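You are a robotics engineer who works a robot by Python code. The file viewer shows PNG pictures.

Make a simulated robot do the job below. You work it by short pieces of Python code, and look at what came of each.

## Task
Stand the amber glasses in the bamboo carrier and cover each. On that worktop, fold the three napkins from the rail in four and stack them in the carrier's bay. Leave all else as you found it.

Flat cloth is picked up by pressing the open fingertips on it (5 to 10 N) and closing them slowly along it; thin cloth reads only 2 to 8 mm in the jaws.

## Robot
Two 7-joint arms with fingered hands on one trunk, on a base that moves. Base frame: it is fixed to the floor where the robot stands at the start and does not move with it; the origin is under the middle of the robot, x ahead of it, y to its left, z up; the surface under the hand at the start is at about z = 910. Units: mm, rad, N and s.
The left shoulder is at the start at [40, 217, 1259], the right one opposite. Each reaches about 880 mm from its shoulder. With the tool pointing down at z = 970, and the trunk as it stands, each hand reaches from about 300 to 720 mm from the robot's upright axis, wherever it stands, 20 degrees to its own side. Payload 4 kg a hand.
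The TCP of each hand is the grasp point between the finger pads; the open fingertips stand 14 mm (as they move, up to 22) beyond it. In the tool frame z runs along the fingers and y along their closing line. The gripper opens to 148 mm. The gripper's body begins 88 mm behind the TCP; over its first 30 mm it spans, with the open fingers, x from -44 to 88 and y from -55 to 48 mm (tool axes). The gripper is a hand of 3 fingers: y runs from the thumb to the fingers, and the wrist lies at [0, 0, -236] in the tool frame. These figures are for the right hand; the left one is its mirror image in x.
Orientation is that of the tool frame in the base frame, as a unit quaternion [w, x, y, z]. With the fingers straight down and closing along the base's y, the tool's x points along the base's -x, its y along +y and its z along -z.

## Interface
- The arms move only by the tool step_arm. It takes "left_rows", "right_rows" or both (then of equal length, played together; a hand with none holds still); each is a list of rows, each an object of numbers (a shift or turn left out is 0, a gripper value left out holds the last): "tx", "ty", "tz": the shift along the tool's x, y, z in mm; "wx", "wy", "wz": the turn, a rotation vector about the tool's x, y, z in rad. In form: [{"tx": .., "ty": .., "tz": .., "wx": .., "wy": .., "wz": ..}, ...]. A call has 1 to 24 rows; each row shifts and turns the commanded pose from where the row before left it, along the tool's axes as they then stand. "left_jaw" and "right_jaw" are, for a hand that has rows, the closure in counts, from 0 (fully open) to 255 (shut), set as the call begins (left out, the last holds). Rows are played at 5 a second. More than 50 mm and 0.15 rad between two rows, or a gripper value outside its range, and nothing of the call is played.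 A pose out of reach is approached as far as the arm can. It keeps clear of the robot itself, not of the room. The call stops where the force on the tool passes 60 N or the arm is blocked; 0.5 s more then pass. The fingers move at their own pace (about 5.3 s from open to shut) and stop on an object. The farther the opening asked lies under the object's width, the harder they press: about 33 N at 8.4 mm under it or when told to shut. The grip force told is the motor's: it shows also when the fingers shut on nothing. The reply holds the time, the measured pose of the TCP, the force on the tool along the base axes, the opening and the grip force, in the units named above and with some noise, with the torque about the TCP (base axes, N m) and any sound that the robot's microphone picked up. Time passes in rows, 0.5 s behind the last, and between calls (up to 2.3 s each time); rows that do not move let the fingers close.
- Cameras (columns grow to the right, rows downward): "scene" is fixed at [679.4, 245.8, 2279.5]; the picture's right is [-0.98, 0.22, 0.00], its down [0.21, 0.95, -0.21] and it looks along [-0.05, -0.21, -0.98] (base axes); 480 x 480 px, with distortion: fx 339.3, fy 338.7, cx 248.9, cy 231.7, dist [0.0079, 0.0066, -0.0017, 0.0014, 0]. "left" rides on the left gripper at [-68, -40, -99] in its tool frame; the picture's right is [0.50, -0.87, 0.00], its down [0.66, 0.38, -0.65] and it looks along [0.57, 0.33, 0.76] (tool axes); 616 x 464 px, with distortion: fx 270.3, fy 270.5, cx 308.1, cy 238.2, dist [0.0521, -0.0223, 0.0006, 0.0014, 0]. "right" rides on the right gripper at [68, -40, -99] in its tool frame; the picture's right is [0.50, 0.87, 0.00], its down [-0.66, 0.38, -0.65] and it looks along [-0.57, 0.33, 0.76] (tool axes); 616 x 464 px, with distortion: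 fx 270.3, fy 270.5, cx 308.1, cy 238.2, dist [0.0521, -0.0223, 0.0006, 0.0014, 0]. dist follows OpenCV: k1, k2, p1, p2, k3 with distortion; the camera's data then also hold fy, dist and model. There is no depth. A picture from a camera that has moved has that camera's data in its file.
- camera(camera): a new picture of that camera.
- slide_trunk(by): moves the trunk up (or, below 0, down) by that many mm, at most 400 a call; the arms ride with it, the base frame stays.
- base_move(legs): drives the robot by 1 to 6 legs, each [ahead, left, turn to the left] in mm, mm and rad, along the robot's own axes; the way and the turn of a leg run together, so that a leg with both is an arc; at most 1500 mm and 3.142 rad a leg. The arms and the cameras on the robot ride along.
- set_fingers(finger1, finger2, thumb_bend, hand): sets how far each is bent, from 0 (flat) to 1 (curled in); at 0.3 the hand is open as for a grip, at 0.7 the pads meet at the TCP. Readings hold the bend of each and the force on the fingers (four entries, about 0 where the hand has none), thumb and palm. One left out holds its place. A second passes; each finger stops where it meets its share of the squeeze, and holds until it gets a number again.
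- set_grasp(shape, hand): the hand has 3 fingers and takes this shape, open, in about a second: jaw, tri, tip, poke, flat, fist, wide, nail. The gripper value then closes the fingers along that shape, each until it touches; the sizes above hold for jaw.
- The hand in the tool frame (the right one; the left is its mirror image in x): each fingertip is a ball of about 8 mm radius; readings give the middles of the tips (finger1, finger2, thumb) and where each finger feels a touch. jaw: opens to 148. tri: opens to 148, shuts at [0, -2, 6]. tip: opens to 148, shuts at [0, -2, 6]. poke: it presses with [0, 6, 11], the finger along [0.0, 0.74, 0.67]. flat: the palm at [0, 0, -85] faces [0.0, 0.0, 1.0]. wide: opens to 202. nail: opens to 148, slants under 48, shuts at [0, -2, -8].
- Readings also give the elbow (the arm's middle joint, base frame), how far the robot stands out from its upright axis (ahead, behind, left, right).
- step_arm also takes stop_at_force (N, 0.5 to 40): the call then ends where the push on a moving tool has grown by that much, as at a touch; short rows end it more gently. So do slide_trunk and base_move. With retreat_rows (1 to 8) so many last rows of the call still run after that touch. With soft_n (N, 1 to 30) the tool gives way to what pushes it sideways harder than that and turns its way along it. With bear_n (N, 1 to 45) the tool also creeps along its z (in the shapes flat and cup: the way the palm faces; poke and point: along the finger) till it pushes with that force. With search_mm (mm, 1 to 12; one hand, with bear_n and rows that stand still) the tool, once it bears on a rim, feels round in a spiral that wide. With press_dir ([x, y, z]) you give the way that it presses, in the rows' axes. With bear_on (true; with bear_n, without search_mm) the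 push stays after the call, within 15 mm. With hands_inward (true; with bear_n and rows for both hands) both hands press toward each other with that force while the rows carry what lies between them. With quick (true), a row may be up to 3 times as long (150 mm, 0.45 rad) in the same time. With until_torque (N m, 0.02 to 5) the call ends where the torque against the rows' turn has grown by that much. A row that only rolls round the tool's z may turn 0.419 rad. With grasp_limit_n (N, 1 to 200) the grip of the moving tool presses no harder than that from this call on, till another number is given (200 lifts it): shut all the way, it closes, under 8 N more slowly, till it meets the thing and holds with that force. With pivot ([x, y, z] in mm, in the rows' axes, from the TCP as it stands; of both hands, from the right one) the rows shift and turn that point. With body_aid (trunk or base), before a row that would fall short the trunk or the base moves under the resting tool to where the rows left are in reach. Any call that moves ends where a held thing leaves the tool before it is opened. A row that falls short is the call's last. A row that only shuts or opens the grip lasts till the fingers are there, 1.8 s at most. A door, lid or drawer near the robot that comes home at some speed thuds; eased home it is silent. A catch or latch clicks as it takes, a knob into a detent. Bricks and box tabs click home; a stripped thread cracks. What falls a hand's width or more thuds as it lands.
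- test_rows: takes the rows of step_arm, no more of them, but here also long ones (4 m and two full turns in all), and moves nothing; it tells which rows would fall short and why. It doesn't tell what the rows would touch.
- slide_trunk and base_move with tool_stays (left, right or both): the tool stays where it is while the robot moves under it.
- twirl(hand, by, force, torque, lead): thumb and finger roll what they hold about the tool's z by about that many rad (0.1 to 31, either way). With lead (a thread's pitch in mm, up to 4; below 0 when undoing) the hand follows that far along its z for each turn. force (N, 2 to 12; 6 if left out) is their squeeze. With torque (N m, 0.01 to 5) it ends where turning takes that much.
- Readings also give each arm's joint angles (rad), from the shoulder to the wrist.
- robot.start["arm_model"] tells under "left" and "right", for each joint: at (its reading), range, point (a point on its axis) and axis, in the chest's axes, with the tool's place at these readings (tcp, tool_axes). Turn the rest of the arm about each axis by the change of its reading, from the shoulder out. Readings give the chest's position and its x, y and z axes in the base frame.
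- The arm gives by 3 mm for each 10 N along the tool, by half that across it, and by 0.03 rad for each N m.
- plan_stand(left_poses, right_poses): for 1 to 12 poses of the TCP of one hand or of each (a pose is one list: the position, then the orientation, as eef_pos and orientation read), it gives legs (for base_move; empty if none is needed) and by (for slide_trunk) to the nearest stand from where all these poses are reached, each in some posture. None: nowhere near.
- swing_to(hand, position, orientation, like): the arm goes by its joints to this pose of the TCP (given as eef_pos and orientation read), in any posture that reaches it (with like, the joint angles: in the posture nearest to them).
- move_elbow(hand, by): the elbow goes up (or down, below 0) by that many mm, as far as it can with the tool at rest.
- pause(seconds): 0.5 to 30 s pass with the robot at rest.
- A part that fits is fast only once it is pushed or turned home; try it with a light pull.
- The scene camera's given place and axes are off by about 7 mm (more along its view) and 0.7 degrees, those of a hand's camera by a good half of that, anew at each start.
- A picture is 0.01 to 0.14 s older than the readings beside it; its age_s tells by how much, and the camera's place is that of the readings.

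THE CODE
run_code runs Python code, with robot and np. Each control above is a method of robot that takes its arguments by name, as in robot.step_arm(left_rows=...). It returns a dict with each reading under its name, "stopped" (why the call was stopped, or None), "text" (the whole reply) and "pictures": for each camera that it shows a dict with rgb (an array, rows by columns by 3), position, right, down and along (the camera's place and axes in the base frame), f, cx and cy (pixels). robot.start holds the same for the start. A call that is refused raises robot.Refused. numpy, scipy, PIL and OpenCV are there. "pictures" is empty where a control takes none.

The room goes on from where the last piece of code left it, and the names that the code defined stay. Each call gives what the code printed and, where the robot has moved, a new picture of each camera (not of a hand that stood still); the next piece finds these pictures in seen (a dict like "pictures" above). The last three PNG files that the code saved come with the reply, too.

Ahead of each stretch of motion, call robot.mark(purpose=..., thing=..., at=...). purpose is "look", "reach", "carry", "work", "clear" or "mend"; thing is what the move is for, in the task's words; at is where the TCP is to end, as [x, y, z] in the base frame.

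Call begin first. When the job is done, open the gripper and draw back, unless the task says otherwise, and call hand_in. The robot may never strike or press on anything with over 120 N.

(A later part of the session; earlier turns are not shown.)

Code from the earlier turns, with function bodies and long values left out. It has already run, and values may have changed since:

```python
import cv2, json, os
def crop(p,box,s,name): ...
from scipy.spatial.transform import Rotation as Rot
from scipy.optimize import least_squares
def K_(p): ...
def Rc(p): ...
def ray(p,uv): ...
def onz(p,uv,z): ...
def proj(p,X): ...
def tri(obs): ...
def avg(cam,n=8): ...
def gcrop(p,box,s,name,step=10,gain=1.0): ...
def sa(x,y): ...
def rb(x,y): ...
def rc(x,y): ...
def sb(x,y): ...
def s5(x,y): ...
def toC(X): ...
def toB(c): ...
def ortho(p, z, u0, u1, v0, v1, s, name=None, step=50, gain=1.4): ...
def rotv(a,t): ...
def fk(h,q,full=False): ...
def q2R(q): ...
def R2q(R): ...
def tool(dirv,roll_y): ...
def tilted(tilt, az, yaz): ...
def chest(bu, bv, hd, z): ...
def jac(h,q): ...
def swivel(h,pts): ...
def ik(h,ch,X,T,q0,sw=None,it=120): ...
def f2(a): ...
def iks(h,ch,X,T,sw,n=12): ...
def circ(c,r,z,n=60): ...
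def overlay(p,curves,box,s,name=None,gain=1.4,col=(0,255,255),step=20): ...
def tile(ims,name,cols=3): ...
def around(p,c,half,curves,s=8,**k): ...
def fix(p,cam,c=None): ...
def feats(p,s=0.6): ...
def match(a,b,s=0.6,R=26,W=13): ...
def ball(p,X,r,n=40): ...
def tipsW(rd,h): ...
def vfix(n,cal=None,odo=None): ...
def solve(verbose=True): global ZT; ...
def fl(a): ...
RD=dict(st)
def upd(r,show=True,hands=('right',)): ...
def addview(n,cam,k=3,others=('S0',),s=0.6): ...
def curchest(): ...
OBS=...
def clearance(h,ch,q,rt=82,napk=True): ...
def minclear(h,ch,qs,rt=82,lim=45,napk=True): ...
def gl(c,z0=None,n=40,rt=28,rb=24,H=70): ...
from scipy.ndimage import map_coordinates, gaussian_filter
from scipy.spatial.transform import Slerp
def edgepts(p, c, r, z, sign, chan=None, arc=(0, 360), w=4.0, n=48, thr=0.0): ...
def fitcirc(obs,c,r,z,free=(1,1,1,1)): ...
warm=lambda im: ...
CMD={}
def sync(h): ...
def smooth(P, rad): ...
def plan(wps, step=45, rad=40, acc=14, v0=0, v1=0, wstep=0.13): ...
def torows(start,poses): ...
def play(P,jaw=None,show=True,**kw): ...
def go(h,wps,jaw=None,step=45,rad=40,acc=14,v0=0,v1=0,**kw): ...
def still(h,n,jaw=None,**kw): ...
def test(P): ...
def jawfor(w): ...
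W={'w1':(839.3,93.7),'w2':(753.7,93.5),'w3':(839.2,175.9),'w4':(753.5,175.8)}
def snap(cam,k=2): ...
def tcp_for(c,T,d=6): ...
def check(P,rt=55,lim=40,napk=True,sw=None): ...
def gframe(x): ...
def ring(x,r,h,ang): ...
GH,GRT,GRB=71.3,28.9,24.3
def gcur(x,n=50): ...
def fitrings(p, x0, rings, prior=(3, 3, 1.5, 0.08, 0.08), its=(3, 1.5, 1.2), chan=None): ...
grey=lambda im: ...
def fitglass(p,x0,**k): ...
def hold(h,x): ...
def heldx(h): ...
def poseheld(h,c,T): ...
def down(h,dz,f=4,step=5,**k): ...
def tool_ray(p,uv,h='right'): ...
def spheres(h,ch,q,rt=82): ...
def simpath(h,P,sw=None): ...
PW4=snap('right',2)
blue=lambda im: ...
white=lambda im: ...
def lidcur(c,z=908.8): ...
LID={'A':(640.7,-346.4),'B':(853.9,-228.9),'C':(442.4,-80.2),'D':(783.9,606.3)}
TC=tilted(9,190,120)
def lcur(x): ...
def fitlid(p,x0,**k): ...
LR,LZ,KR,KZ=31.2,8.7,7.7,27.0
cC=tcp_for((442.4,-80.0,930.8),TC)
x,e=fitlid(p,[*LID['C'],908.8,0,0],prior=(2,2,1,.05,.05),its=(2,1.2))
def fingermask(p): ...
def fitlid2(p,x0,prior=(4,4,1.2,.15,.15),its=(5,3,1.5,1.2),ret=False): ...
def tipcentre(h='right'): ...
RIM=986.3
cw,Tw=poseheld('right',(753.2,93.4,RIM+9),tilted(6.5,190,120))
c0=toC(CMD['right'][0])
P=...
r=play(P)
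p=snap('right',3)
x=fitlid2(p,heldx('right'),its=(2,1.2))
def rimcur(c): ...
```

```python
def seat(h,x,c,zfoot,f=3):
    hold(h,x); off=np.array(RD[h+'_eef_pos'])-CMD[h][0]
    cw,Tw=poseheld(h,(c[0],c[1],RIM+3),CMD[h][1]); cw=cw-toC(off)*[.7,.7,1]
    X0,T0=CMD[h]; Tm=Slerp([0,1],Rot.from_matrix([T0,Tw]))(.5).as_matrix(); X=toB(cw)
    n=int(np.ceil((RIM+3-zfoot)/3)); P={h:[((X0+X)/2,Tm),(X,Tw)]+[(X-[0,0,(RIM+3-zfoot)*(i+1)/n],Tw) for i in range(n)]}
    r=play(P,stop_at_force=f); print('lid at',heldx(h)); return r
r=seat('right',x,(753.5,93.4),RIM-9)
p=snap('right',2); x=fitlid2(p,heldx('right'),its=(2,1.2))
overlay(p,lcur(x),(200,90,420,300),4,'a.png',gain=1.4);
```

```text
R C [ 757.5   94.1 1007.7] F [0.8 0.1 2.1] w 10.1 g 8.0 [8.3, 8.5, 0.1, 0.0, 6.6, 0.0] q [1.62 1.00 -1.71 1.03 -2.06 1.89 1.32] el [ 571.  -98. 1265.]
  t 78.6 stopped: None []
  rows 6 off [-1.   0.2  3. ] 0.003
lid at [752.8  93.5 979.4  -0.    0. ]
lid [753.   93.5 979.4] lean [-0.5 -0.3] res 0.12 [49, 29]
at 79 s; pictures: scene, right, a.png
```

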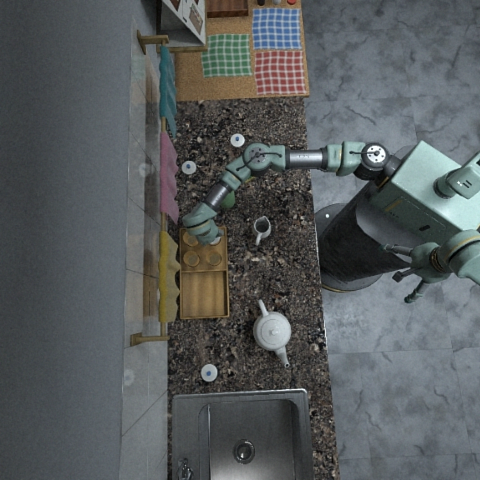

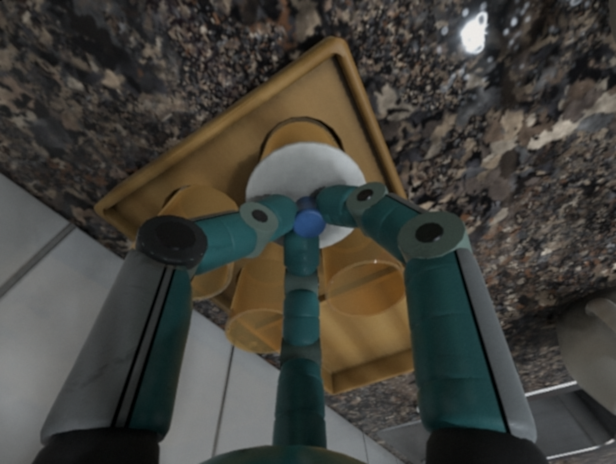

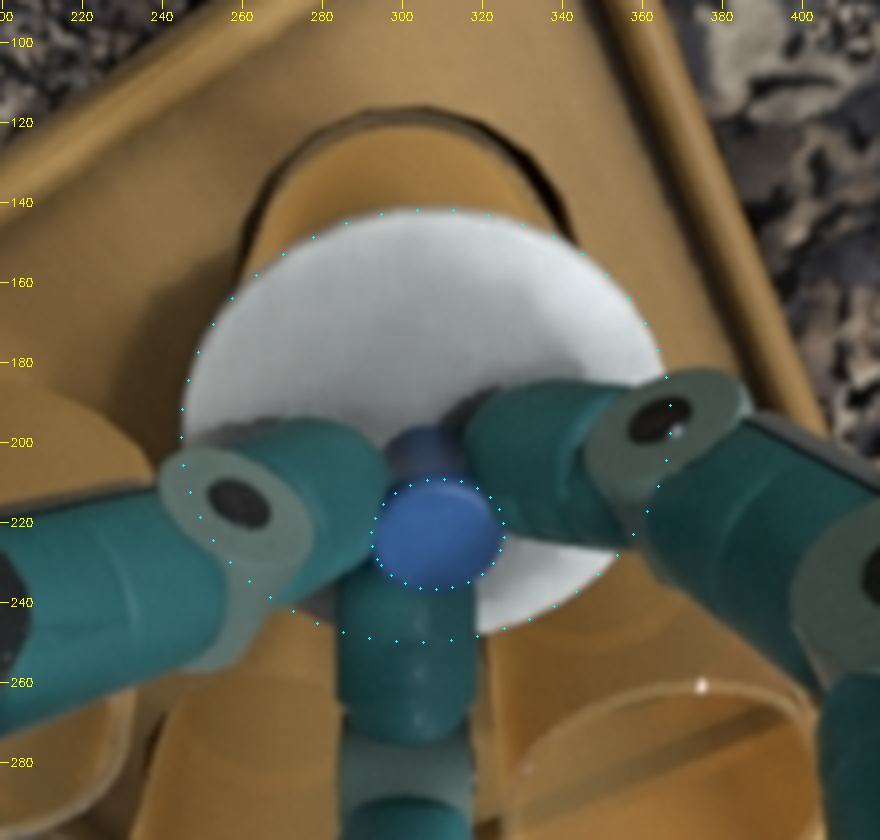

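```python
OBS['w2']=(*W['w2'],31,1007)
TA=tilted(0,0,100); cA=tcp_for((*LID['A'],930),TA); c0=toC(CMD['right'][0]); X0,T0=CMD['right']
Pa=plan({'right':[(toB(c0+[0,0,45]),T0),(toB([610,10,1090]),tilted(2,190,112)),(toB([565,-140,1085]),tilted(0,0,105)),(toB([620,-320,1030]),TA),(toB(cA+[0,0,36]),TA)]},step=45,rad=45,acc=12)
check(Pa,27)
```

```text
right ik 0.1 [1.94 2.08 -1.82 1.51 -2.41 1.99 1.04] {'w1': (37, 'fing', 0), 'w2': (-9, 'fing', 0), 'w4': (28, 'fing', 0), 'napkin': (10, 'wrist', 0)}
every row is in reach
right fingertips at the last pose, as now bent (base frame): [[556.0, -444.0, 968.0], [579.0, -447.0, 969.0], [571.0, -462.0, 969.0]]
at 79 s; pictures: scene
```

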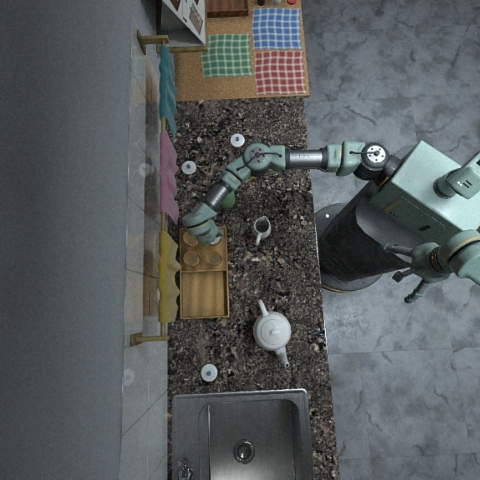

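```python
robot.mark(purpose='clear',thing='lid on the front right glass',at=fl(toB(c0+[0,0,45])))
r=play({'right':[(X0+[0,0,z],T0) for z in (1,2,2.5)]},jaw=jawfor(38))
robot.mark(purpose='reach',thing='lid beside the sponge',at=fl(toB(cA)))
Pa=plan({'right':[(toB(c0+[0,0,45]),T0),(toB([610,10,1090]),tilted(2,190,112)),(toB([565,-140,1085]),tilted(0,0,105)),(toB([620,-320,1030]),TA),(toB(cA+[0,0,36]),TA)]},step=45,rad=45,acc=12)
r=play(Pa)
p=snap('right',3); x=fitlid2(p,[*LID['A'],908.8,0,0],prior=(4,4,.3,.003,.003))
overlay(p,lcur(x),(200,60,420,300),3,'a.png',gain=1.2);
```

```text
R C [ 757.1   94.4 1008.9] F [ 0.7 -0.2  0.3] w 38.5 g 0.1 [0.0, 0.0, 0.0, 0.0, 0.0, 0.1] q [1.62 1.00 -1.71 1.03 -2.06 1.89 1.32] el [ 571.  -98. 1266.]
  t 79.8 stopped: None []
  rows 3 off [-1.3  0.5  1.7] 0.002
R C [ 639.8 -346.7  974.3] F [0.5 0.2 0.1] w 38.5 g 0.0 [0.0, 0.0, 0.1, 0.1, 0.0, 0.0] q [1.89 2.08 -1.80 1.52 -2.38 1.97 1.06] el [ 363. -404. 1205.]
  t 83.9 stopped: None []
  rows 18 off [-0.9 -0.3  2.3] 0.007
lid [ 641.1 -346.8  908.2] lean [-0.8 -0.5] res 0.07 [67, 30]
at 84 s; pictures: scene, right, a.png
```

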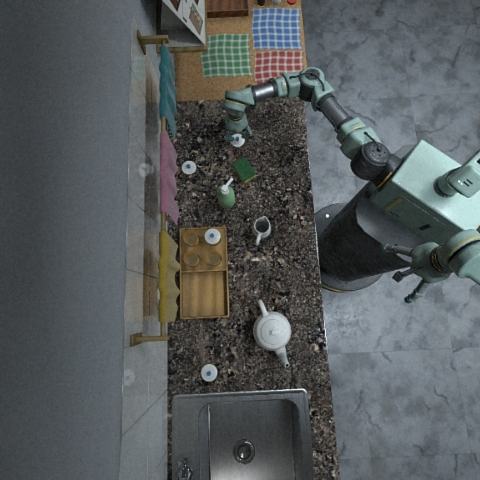

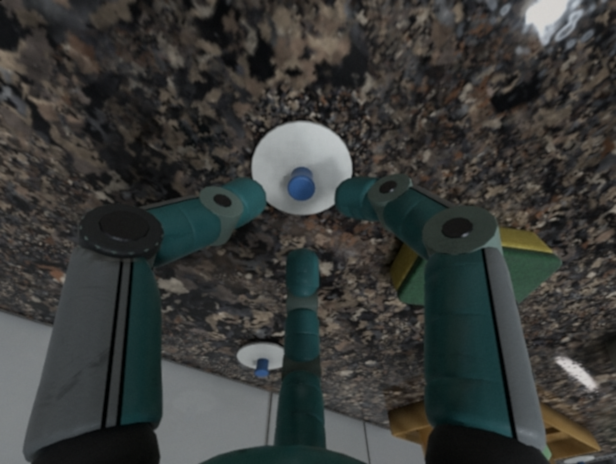

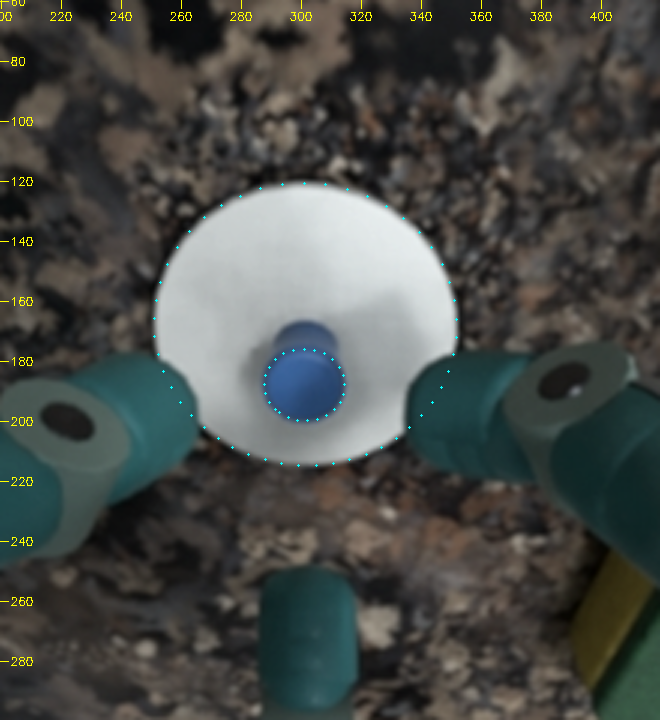

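```python
sync('right')
cA=tcp_for((640.9,-346.9,930.6),TA)
r=go('right',[(cA,TA)],step=16,acc=6)
r=still('right',4,jaw=255,grasp_limit_n=8)
print(toC(tipsW(r,'right')))
p=snap('right',2); x=fitlid2(p,[*tipcentre(),909,0,0])
overlay(p,lcur(x),(220,110,400,290),4,'a.png',gain=1.2);
hold('right',x); sync('right')
cw,Tw=poseheld('right',(753.4,175.8,RIM+9),tilted(0,0,130)); c0=toC(CMD['right'][0])
P=plan({'right':[(toB(c0+[-4,4,65]),TA),(toB([565,-170,1075]),tilted(0,0,110)),(toB([585,30,1075]),tilted(0,0,120)),(toB([700,172,1058]),Tw),(toB(cw+[0,0,14]),Tw),(toB(cw),Tw)]},step=45,rad=45,acc=10,v1=4)
check(P,15)
```

```text
R C [ 642.4 -346.   935.9] F [0.1 0.  0.2] w 38.5 g 0.0 [0.1, 0.0, 0.1, 0.1, 0.0, 0.1] q [1.98 2.09 -1.94 1.49 -2.37 1.88 1.10] el [ 365. -399. 1186.]
  t 86.1 stopped: None []
  rows 5 off [ 1.5  0.9 -0.7] 0.005
R C [ 642.  -345.8  937.5] F [ 0.2 -0.3  2.6] w 11.2 g 8.0 [9.7, 10.4, 0.0, 0.0, 7.8, 0.0] q [1.98 2.09 -1.93 1.49 -2.37 1.88 1.10] el [ 365. -399. 1187.]
  t 88.7 stopped: None []
  rows 4 off [1.1 1.1 0.9] 0.005
[[ 634.2 -343.6  931. ]
 [ 651.  -338.5  931.5]
 [ 645.2 -362.9  931.7]]
lid [ 646.1 -350.2  909.1] lean [-0.7 -0.3] res 0.11 [49, 30]
right ik 0.1 [1.67 0.80 -1.82 0.93 -1.98 1.81 1.27] {'w2': (34, 'fing', 19), 'w4': (22, 'fing', 19), 'napkin': (37, 'wrist', 19)}
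every row is in reach
right fingertips at the last pose, as now bent (base frame): [[759.0, 45.0, 1018.0], [774.0, 55.0, 1018.0], [776.0, 31.0, 1018.0]]
at 89 s; pictures: scene, right, a.png
```

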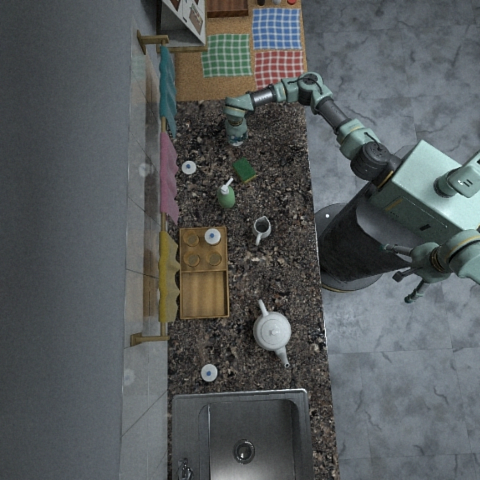

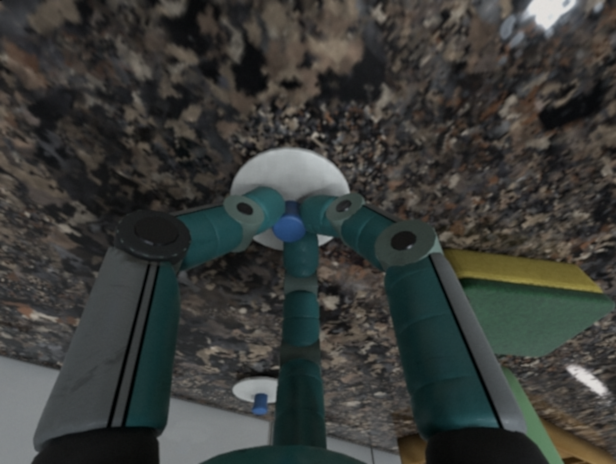

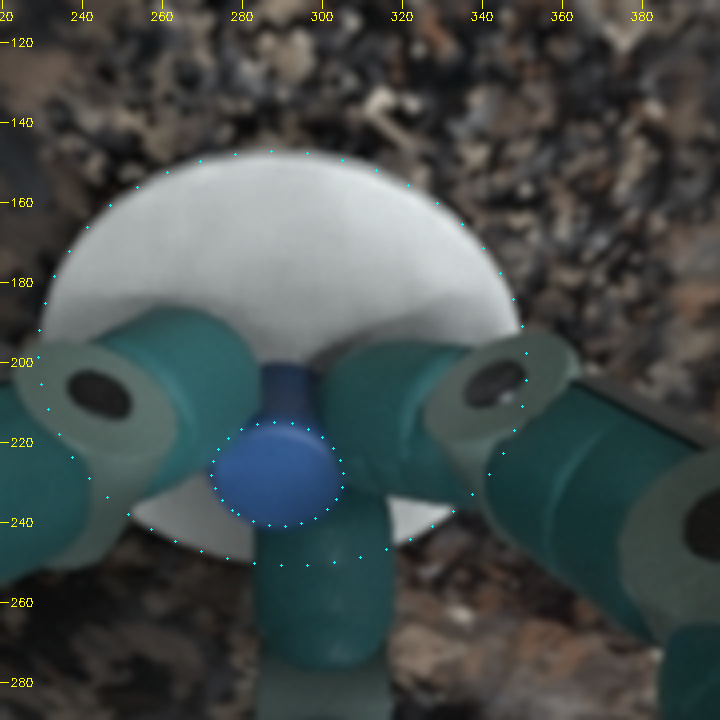

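```python
robot.mark(purpose='carry',thing='lid to the front left glass',at=fl(toB(cw+[0,0,-16])))
r=play(P)
p=snap('right',3); x=fitlid2(p,heldx('right'),its=(2,1.2))
overlay(p,lcur(x)+[q for c in W.values() for q in rimcur(c)],(100,0,460,340),3.2,'a.png',gain=1.4);
```

```text
R C [ 749.2  177.1 1024. ] F [ 0.1 -0.1 -0.4] w 12.2 g 7.6 [7.8, 10.1, 0.0, 0.0, 10.1, 0.1] q [1.65 0.84 -1.74 0.98 -2.04 1.84 1.29] el [ 569.  -40. 1277.]
  t 93.3 stopped: None []
  rows 20 off [ 1.4 -0.7  0.2] 0.006
lid [755.  174.4 996.1] lean [-1.3  0.4] res 0.17 [40, 30]
at 93 s; pictures: scene, right, a.png
```

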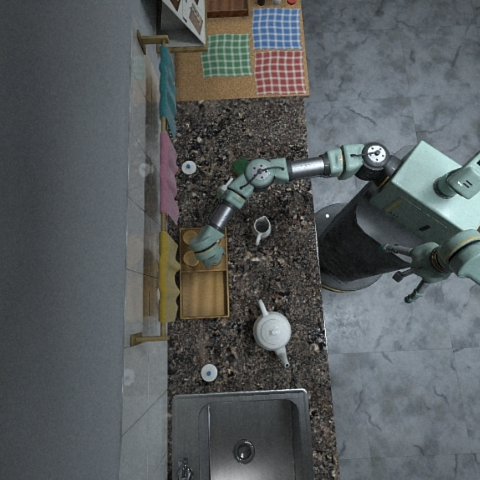

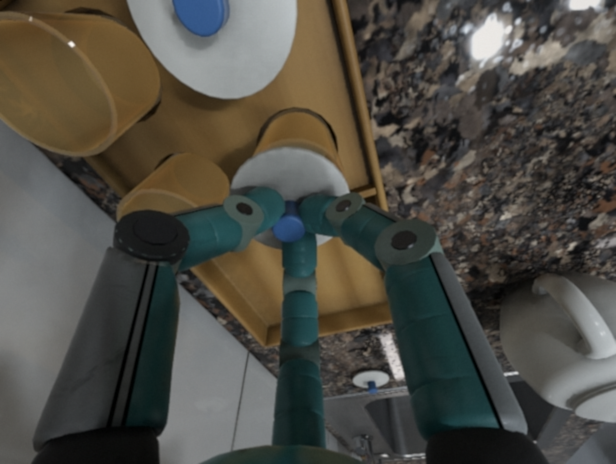

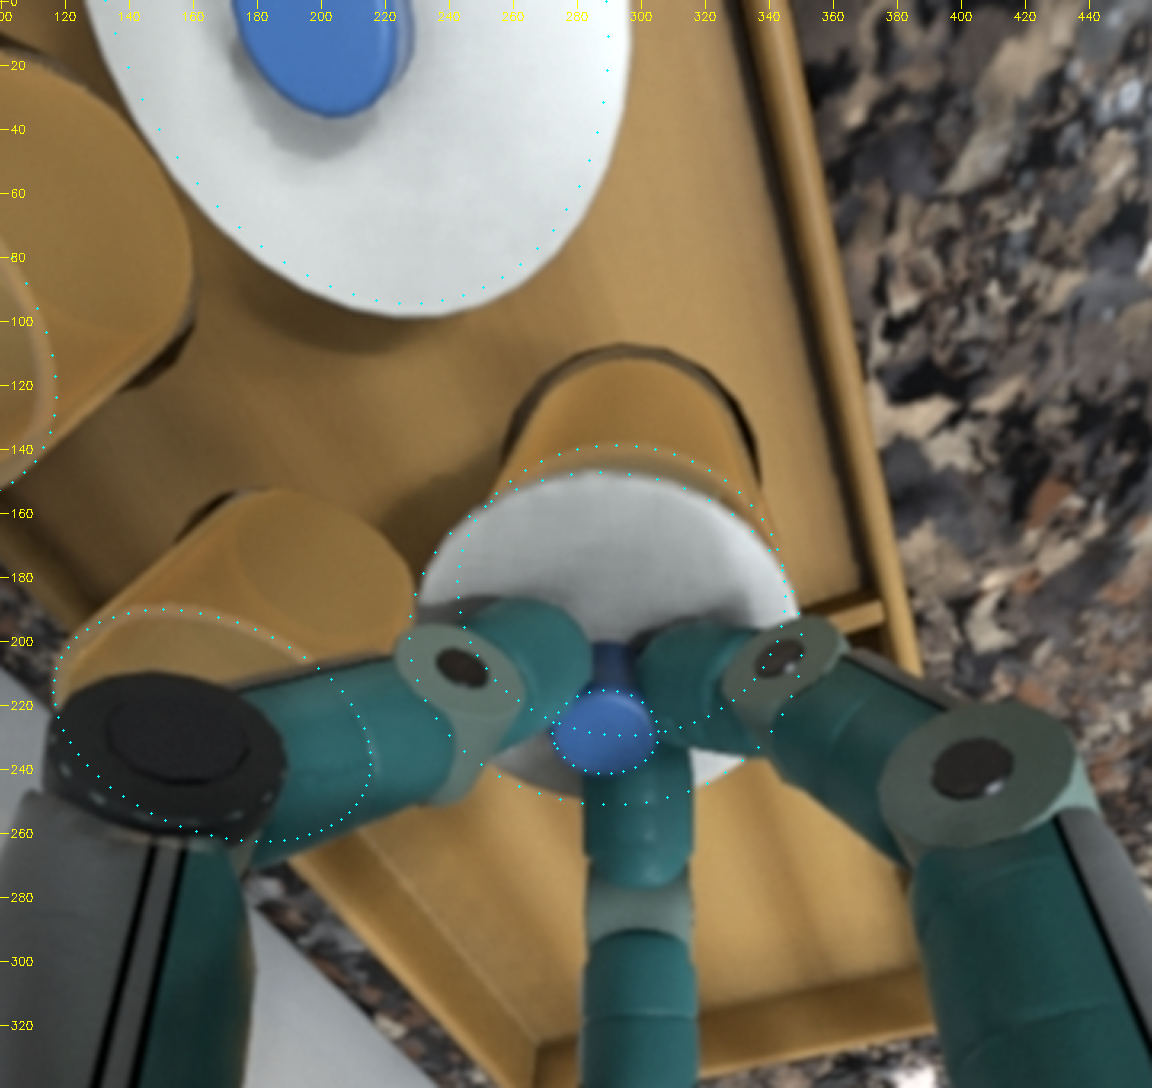

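```python
PW1=p
r=seat('right',x,(753.4,175.8),RIM-8.5)
p=snap('right',2); x=fitlid2(p,heldx('right'),its=(2,1.2))
for nm,pp in (('PW1',PW1),('now',p),('PW4',PW4)):
    print(nm,fitcirc([(pp,edgepts(pp,W['w1'],GRT,RIM,-1,grey,w=2.5,thr=.4))],W['w1'],GRT,RIM,(1,1,0,0)))
OBS['w4']=(*W['w4'],31,1007)
TB=tilted(17,-10,110); cB=tcp_for((*LID['B'],932.8),TB); c0=toC(CMD['right'][0]); X0,T0=CMD['right']
def pathB(): return plan({'right':[(toB(c0+[0,0,45]),T0),(toB([800,30,1055]),tilted(15,0,120)),(toB([825,-110,1040]),tilted(19,-5,115)),(toB(cB+[-4,10,60]),TB),(toB(cB+[0,0,34]),TB)]},step=45,rad=45,acc=12)
check(pathB(),27)
ch,qs,e=simpath('right',{'right':pathB()['right']+[(toB(cB),TB)]}); print(e,minclear('right',ch,qs[-1:],27))
```

```text
R C [ 748.6  178.7 1008.2] F [0.1 0.2 0.8] w 12.2 g 7.7 [7.3, 10.1, 0.0, 0.0, 11.2, 0.0] q [1.62 0.83 -1.73 0.95 -2.02 1.81 1.28] el [ 570.  -37. 1268.]
  t 95.3 stopped: stopped in row 6 (right hand): the force on the tool changed by as much as was asked; the commanded pose now lies on the row's line, as far along as the tool got []
  rows 6 off [ 1.4 -0.2  2.6] 0.004
clock: 95.3
left_eef_pos: [247.9, 248.1, 1407.1]
left_orientation: [-0.001, -0.336, 0.942, 0.001]
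left_force: [0.5, 0.1, 0.1]
left_moment: [-0.02, 0.11, -0.01]
left_gripper_width: 148.0
left_finger_force: 0.0
left_shape: jaw
left_bend: [0.3, 0.3, 0.3]
left_finger forces: [0.0, 0.0, 0.0, 0.0, 0.0, 0.0]
left_fingertips: [[-71.0, 41.5, 6.2], [70.6, 40.6, 5.8], [-0.1, -82.1, 6.3]]
left_joint angles: [
lid at [753.9 176.2 980.2  -0.   -0. ]
lid [754.  176.4 979.9] lean [-0.8 -0.4] res 0.12 [43, 30]
PW1 (array([839.2,  93.7,  28.9, 986.3]), np.float64(0.3077567072397977))
now (array([838.9,  93.7,  28.9, 986.3]), np.float64(0.12117625305585471))
PW4 (array([838.4,  93.6,  28.9, 986.3]), np.float64(0.14104738818053625))
right ik 0.1 [1.59 1.50 -1.84 0.98 -1.94 1.29 1.23] {'soap': (27, 'fing', 8), 'pump': (27, 'fing', 8), 'w2': (26, 'fing', 0), 'w4': (-8, 'fing', 0), 'napkin': (3, 'wrist', 14)}
every row is in reach
right fingertips at the last pose, as now bent (base frame): [[793.0, -372.0, 964.0], [810.0, -367.0, 968.0], [803.0, -390.0, 969.0]]
0.13919504281422795 {'napkin': (4, 'wrist', 0)}
at 95 s; pictures: scene, right
```

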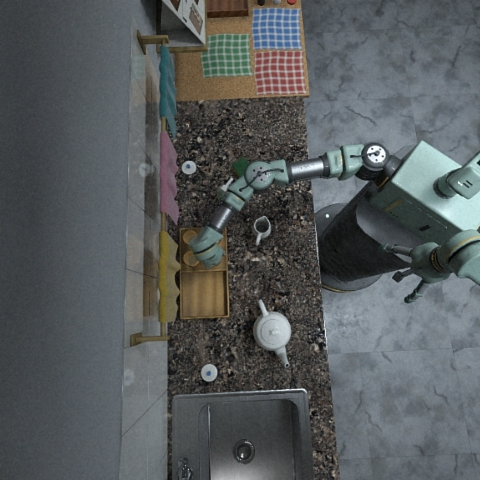

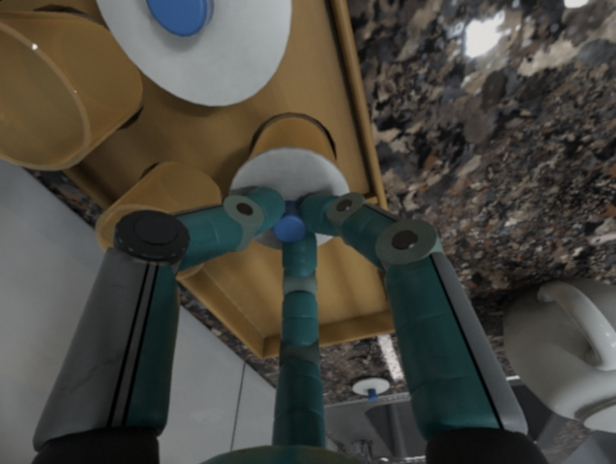

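```python
robot.mark(purpose='clear',thing='lid on the front left glass',at=fl(toB(c0+[0,0,45])))
r=play({'right':[(X0+[0,0,z],T0) for z in (0.5,1,1.5)]},jaw=jawfor(36))
robot.mark(purpose='reach',thing='lid by the wall',at=fl(toB(cB)))
TB=tilted(18,-10,110); cB=tcp_for((*LID['B'],933.2),TB)
r=play(pathB())
p=snap('right',3); x=fitlid2(p,[*LID['B'],908.8,0,0],prior=(4,4,.3,.003,.003))
overlay(p,lcur(x),(200,60,420,300),3,'a.png',gain=1.2);
```

```text
R C [ 747.6  178.1 1009.4] F [-0.4 -0.1 -0.1] w 35.0 g 0.0 [0.0, 0.1, 0.0, 0.0, 0.1, 0.0] q [1.62 0.83 -1.73 0.96 -2.02 1.81 1.28] el [ 569.  -38. 1268.]
  t 97.7 stopped: None []
  rows 3 off [-1.  -0.6 -0.3] 0.003
R C [ 851.2 -230.1  972. ] F [-0.5 -0.4 -0.3] w 35.0 g 0.1 [0.1, 0.1, 0.0, 0.0, 0.0, 0.0] q [1.52 1.54 -1.76 1.04 -1.98 1.29 1.27] el [ 508. -284. 1252.]
  t 101.2 stopped: None []
  rows 15 off [-0.8 -1.5 -0.9] 0.003
lid [ 854.  -228.7  908.5] lean [-0.9 -0.7] res 0.13 [70, 27]
at 101 s; pictures: scene, right, a.png
```

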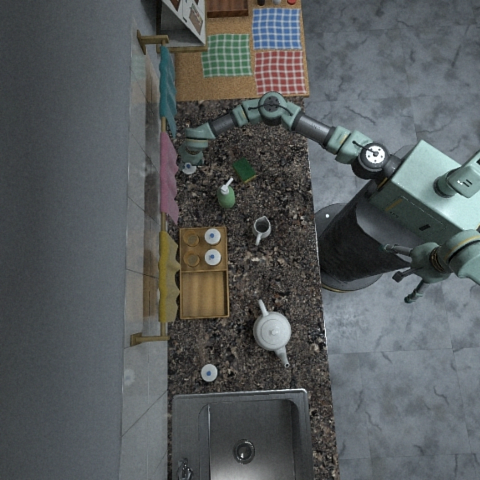

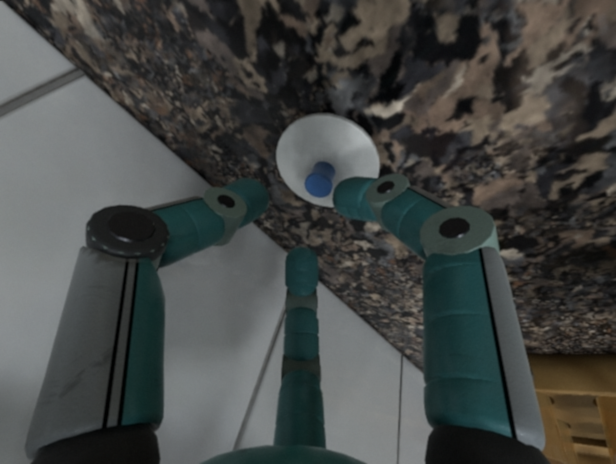

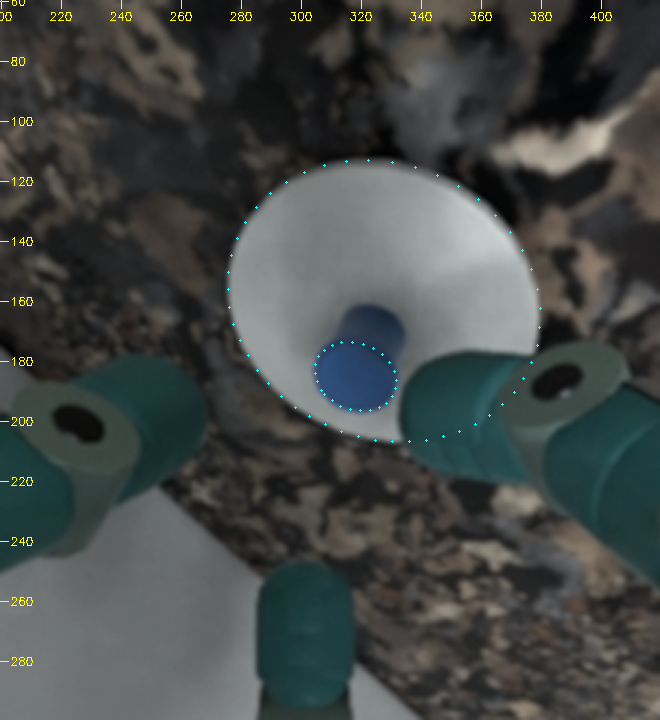

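```python
sync('right')
TB=tilted(15,-10,110); cB=tcp_for((853.9,-228.8,933.6),TB)
r=go('right',[(cB,TB)],step=16,acc=6,jaw=jawfor(26))
print(toC(tipsW(r,'right')))
r=still('right',4,jaw=255,grasp_limit_n=8)
print(toC(tipsW(r,'right')))
p=snap('right',2); x=fitlid2(p,[*tipcentre(),909,-.03,0])
overlay(p,lcur(x),(220,110,400,290),4,'a.png',gain=1.2);
```

```text
R C [ 851.9 -228.4  940.1] F [-0.7 -0.1  1.9] w 25.9 g 0.1 [1.8, 0.0, 0.0, 0.0, 0.0, 0.1] q [1.43 1.46 -1.79 0.90 -1.83 1.23 1.20] el [ 522. -261. 1244.]
  t 102.9 stopped: None []
  rows 5 off [-0.5  0.1  0.7] 0.005
[[ 834.3 -225.   929.4]
 [ 867.2 -211.8  936.7]
 [ 859.9 -247.8  937.4]]
R C [ 852.2 -228.5  939.8] F [-0.1 -0.2  0.8] w 12.2 g 5.8 [3.6, 5.8, 0.0, 0.0, 5.5, 0.0] q [1.43 1.46 -1.79 0.91 -1.83 1.23 1.21] el [ 522. -261. 1244.]
  t 104.9 stopped: None []
  rows 4 off [-0.2  0.   0.4] 0.003
[[ 845.7 -227.7  932.5]
 [ 864.  -215.4  935.9]
 [ 858.1 -241.8  935.8]]
lid [ 858.5 -228.3  909.6] lean [-0.4 -0.5] res 0.17 [45, 16]
at 105 s; pictures: scene, right, a.png
```

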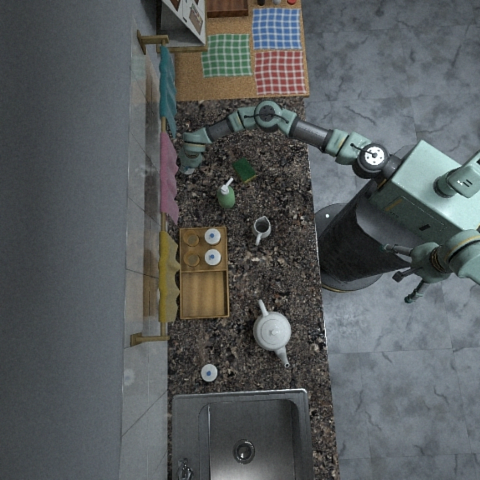

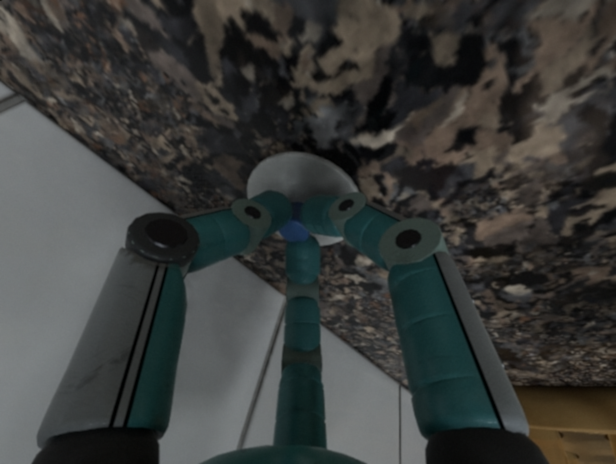

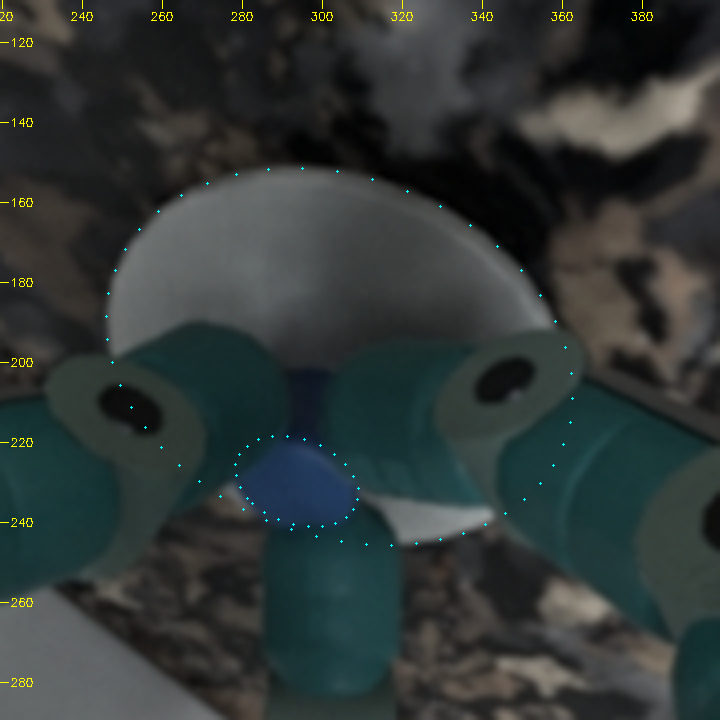

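```python
hold('right',x); c0=toC(CMD['right'][0])
robot.mark(purpose='carry',thing='lid to the back right glass',at=fl(toB([835,94,1010])))
r=go('right',[(c0+[-2,3,22],TB)],step=10,acc=5)
print(toC(tipsW(r,'right')))
p=snap('right',2); print(heldx('right')); x=fitlid2(p,heldx('right'))
overlay(p,lcur(x),(220,110,400,290),4,'a.png',gain=1.5);
```

```text
R C [ 851.  -225.9  961.3] F [-0.3 -0.7 -1.3] w 11.9 g 5.8 [3.3, 4.9, 0.0, 0.0, 4.6, 0.1] q [1.49 1.49 -1.76 0.95 -1.92 1.31 1.20] el [ 518. -268. 1250.]
  t 106.3 stopped: None []
  rows 5 off [ 0.6 -0.3 -0.1] 0.003
[[ 844.5 -225.1  954. ]
 [ 862.8 -212.8  957.4]
 [ 856.9 -239.2  957.3]]
[ 857.4 -225.6  931.1   -0.    -0. ]
lid [ 854.5 -225.6  931.1] lean [ 4.7 -0.7] res 0.14 [46, 16]
at 106 s; pictures: scene, right, a.png
```

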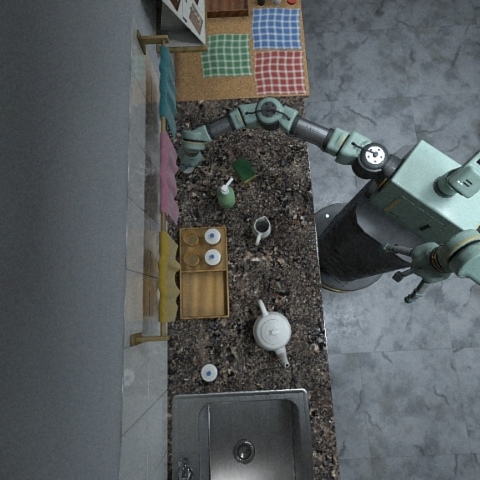

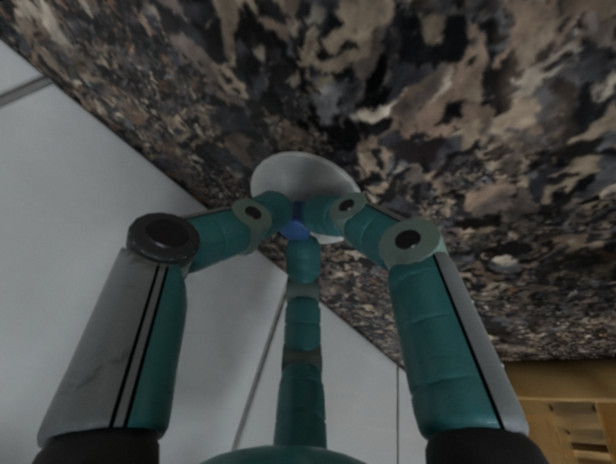

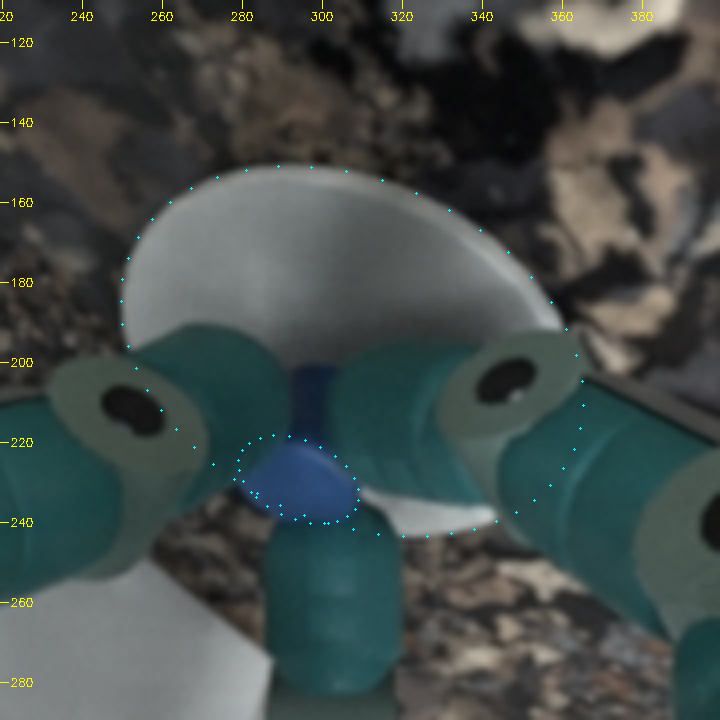

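```python
hold('right',x); sync('right')
cw,Tw=poseheld('right',(839.0,93.7,RIM+9),tilted(19.5,0,120)); c0=toC(CMD['right'][0]); _,Tm=poseheld('right',(0,0,0),TB)
P=plan({'right':[(toB([838,-150,1030]),Tm),(toB([835,20,1045]),Tw),(toB(cw+[0,-2,16]),Tw),(toB(cw),Tw)]},step=35,rad=35,acc=8,v1=4)
check(P,15)
r=play(P)
p=snap('right',3); x=fitlid2(p,heldx('right'))
overlay(p,lcur(x)+[q for c in W.values() for q in rimcur(c)],(200,80,500,340),3.5,'a.png',gain=1.5);
```

```text
right ik 0.1 [1.60 1.05 -1.67 1.16 -2.28 1.57 1.60] {'w1': (19, 'fing', 13), 'w2': (21, 'fing', 13), 'napkin': (-2, 'wrist', 0)}
every row is in reach
right fingertips at the last pose, as now bent (base frame): [[830.0, -50.0, 1018.0], [849.0, -38.0, 1022.0], [844.0, -64.0, 1022.0]]
R C [ 833.4   94.  1025.3] F [0.  0.  0.1] w 11.9 g 5.5 [3.7, 5.4, 0.0, 0.0, 4.7, 0.1] q [1.65 1.06 -1.74 1.18 -2.24 1.55 1.62] el [ 568. -121. 1271.]
  t 109.5 stopped: None []
  rows 14 off [0.2 1.2 0.2] 0.006
lid [839.4  95.3 995.1] lean [ 0.1 -0.8] res 0.13 [38, 8]
at 109 s; pictures: scene, right, a.png
```

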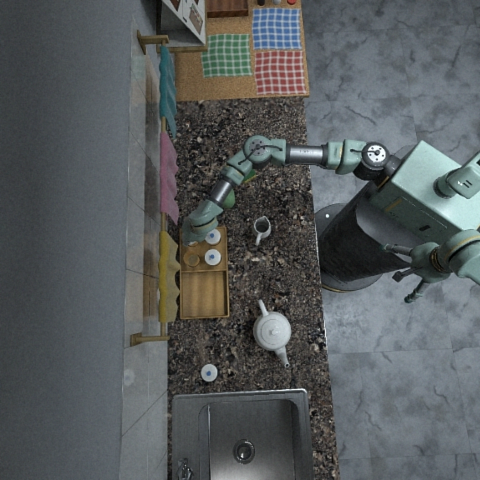

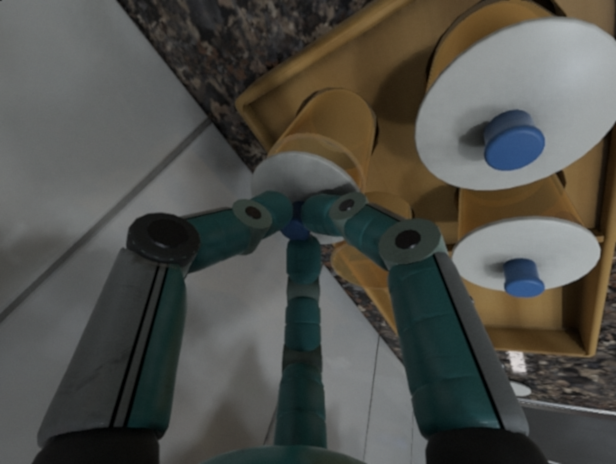

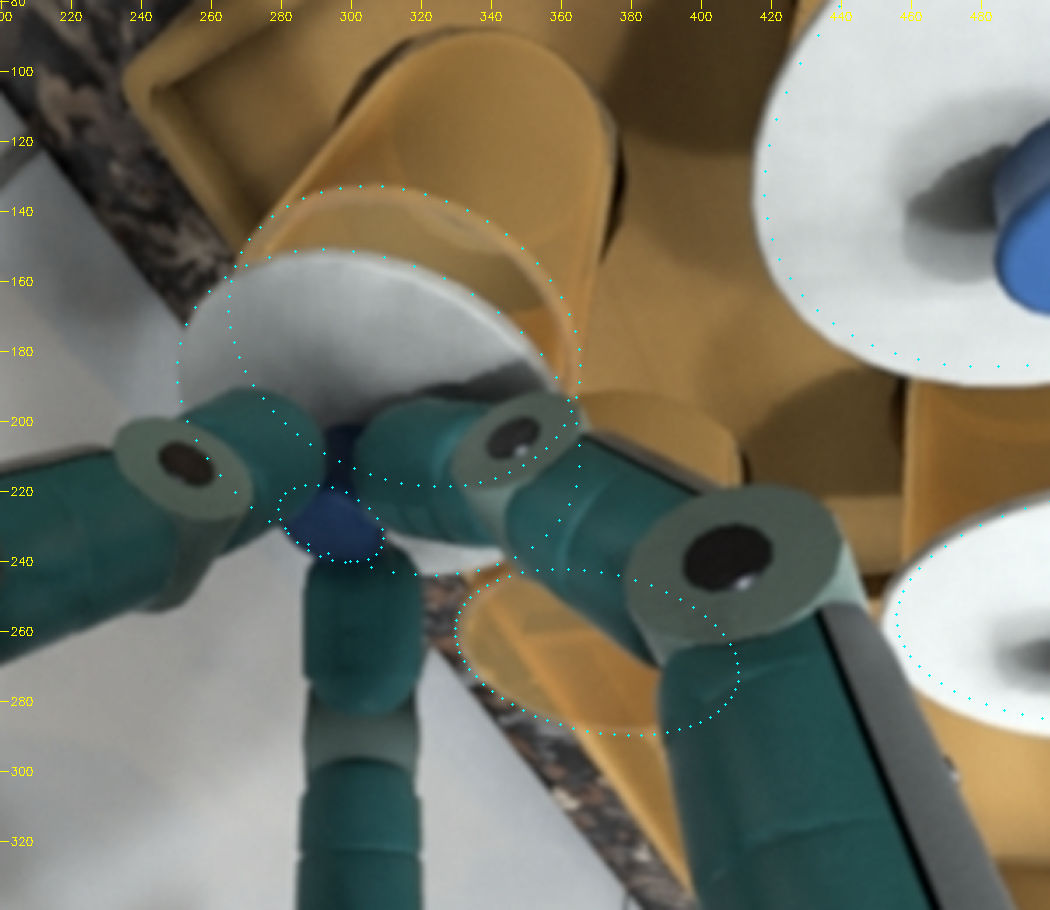

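```python
r=seat('right',x,(839.0,93.7),RIM-8)
p=snap('right',2); x=fitlid2(p,heldx('right'),its=(2,1.2))
print(RD['robot x, y, heading'], toC([*RD['robot x, y, heading'][:2],0]))
OBS['w1']=(*W['w1'],31,1007)
q=np.array(RD['right_joint angles'])
for bv in (330,380,420):
    chn=chest(13,bv,49.2,1259)
    for nm,c,t,az in [('D',(784,606,940),14,20),('w3',(839,176,1010),16,-5)]:
        qq,e,p_,s=ik('right',chn,toB(c),tilted(t,az,az+120),q); print(bv,nm,f2(qq),round(e,1),minclear('right',chn,[qq],20))
```

```text
R C [ 832.7   93.2 1009.9] F [-0.6 -0.3  1.7] w 11.9 g 5.6 [3.7, 6.0, 0.0, 0.1, 5.5, 0.0] q [1.62 1.05 -1.74 1.18 -2.24 1.52 1.64] el [ 569. -118. 1265.]
  t 111.0 stopped: None []
  rows 6 off [-0.1  1.3  1.6] 0.006
lid at [838.6  94.2 979.7   0.   -0. ]
lid [839.3  94.6 979.7] lean [-0.6 -1.2] res 0.11 [44, 8]
[19.5, 32.7, 0.686] [13.6 35.6  0. ]
330 D [1.45 0.36 -1.78 0.27 -1.85 1.38 1.10] 3.3 {}
330 w3 [1.64 1.42 -1.75 1.16 -2.14 1.50 1.34] 0.2 {'w3': (4, 'fing', 0), 'w1': (24, 'fing', 0), 'w4': (14, 'fing', 0), 'napkin': (9, 'hand', 0)}
380 D [1.45 0.63 -1.70 0.74 -2.04 1.39 1.31] 0.2 {}
380 w3 [1.65 1.49 -1.75 1.12 -2.11 1.48 1.23] 0.0 {'w3': (4, 'fing', 0), 'w1': (24, 'fing', 0), 'w4': (14, 'fing', 0), 'napkin': (9, 'hand', 0)}
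420 D [1.46 0.77 -1.71 0.93 -2.06 1.38 1.38] 0.0 {}
420 w3 [1.65 1.53 -1.76 1.07 -2.08 1.47 1.13] 0.0 {'w3': (4, 'fing', 0), 'w1': (24, 'fing', 0), 'w4': (14, 'fing', 0), 'napkin': (9, 'hand', 0)}
at 111 s; pictures: scene, right
```

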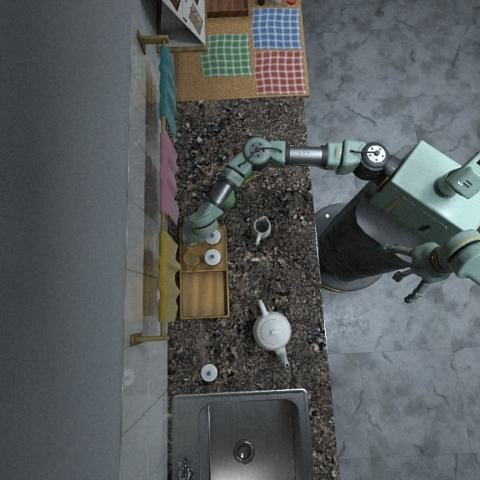

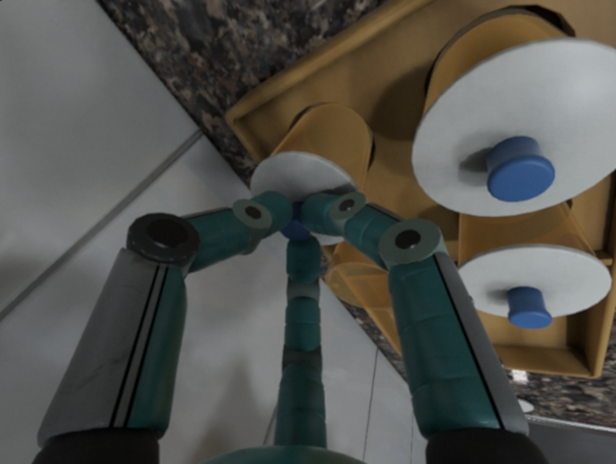

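```python
c0=toC(CMD['right'][0]); X0,T0=CMD['right']
robot.mark(purpose='clear',thing='lid on the back right glass',at=fl(toB([790,115,1062])))
r=play({'right':[(X0+[0,0,z],T0) for z in (1.5,3,4.5)]},jaw=jawfor(28))
TD=tilted(15,15,135)
r=go('right',[(c0+[-4,0,42],T0),([788,120,1065],TD)],step=35,rad=25,acc=10)
pl=snap('left',1)
print([toC(onz(pl,uv,0)).round(0).tolist() for uv in [(208,260),(235,270),(40,100),(260,277),(530,88)]])
ps=snap('scene',2)
ortho(ps,0,-700,500,-900,1300,0.5,'a.png',step=100);
gcrop(pl,(0,0,616,464),1.8,'b.png',step=40,gain=1.3)
```

```text
R C [ 833.   93. 1013.] F [-0.6 -0.4 -0.8] w 28.0 g 0.1 [0.0, 0.0, 0.0, 0.0, 0.0, 0.1] q [1.62 1.05 -1.74 1.17 -2.25 1.53 1.63] el [ 569. -118. 1266.]
  t 112.2 stopped: None []
  rows 3 off [0.2 1.  0.2] 0.003
R C [ 788.2  120.5 1065.9] F [ 0.5 -0.2 -0.9] w 28.0 g 0.0 [0.1, 0.0, 0.0, 0.0, 0.0, 0.0] q [1.76 1.07 -1.75 1.30 -2.18 1.68 1.37] el [ 567. -129. 1292.]
  t 114.0 stopped: None []
  rows 7 off [0.2 0.5 0.9] 0.004
[[-1405.0, 560.0, 0.0], [-1451.0, 342.0, 0.0], [-519.0, 1463.0, 0.0], [-1469.0, 133.0, 0.0], [326.0, -805.0, 0.0]]
at 114 s; pictures: scene, right, a.png, b.png
```

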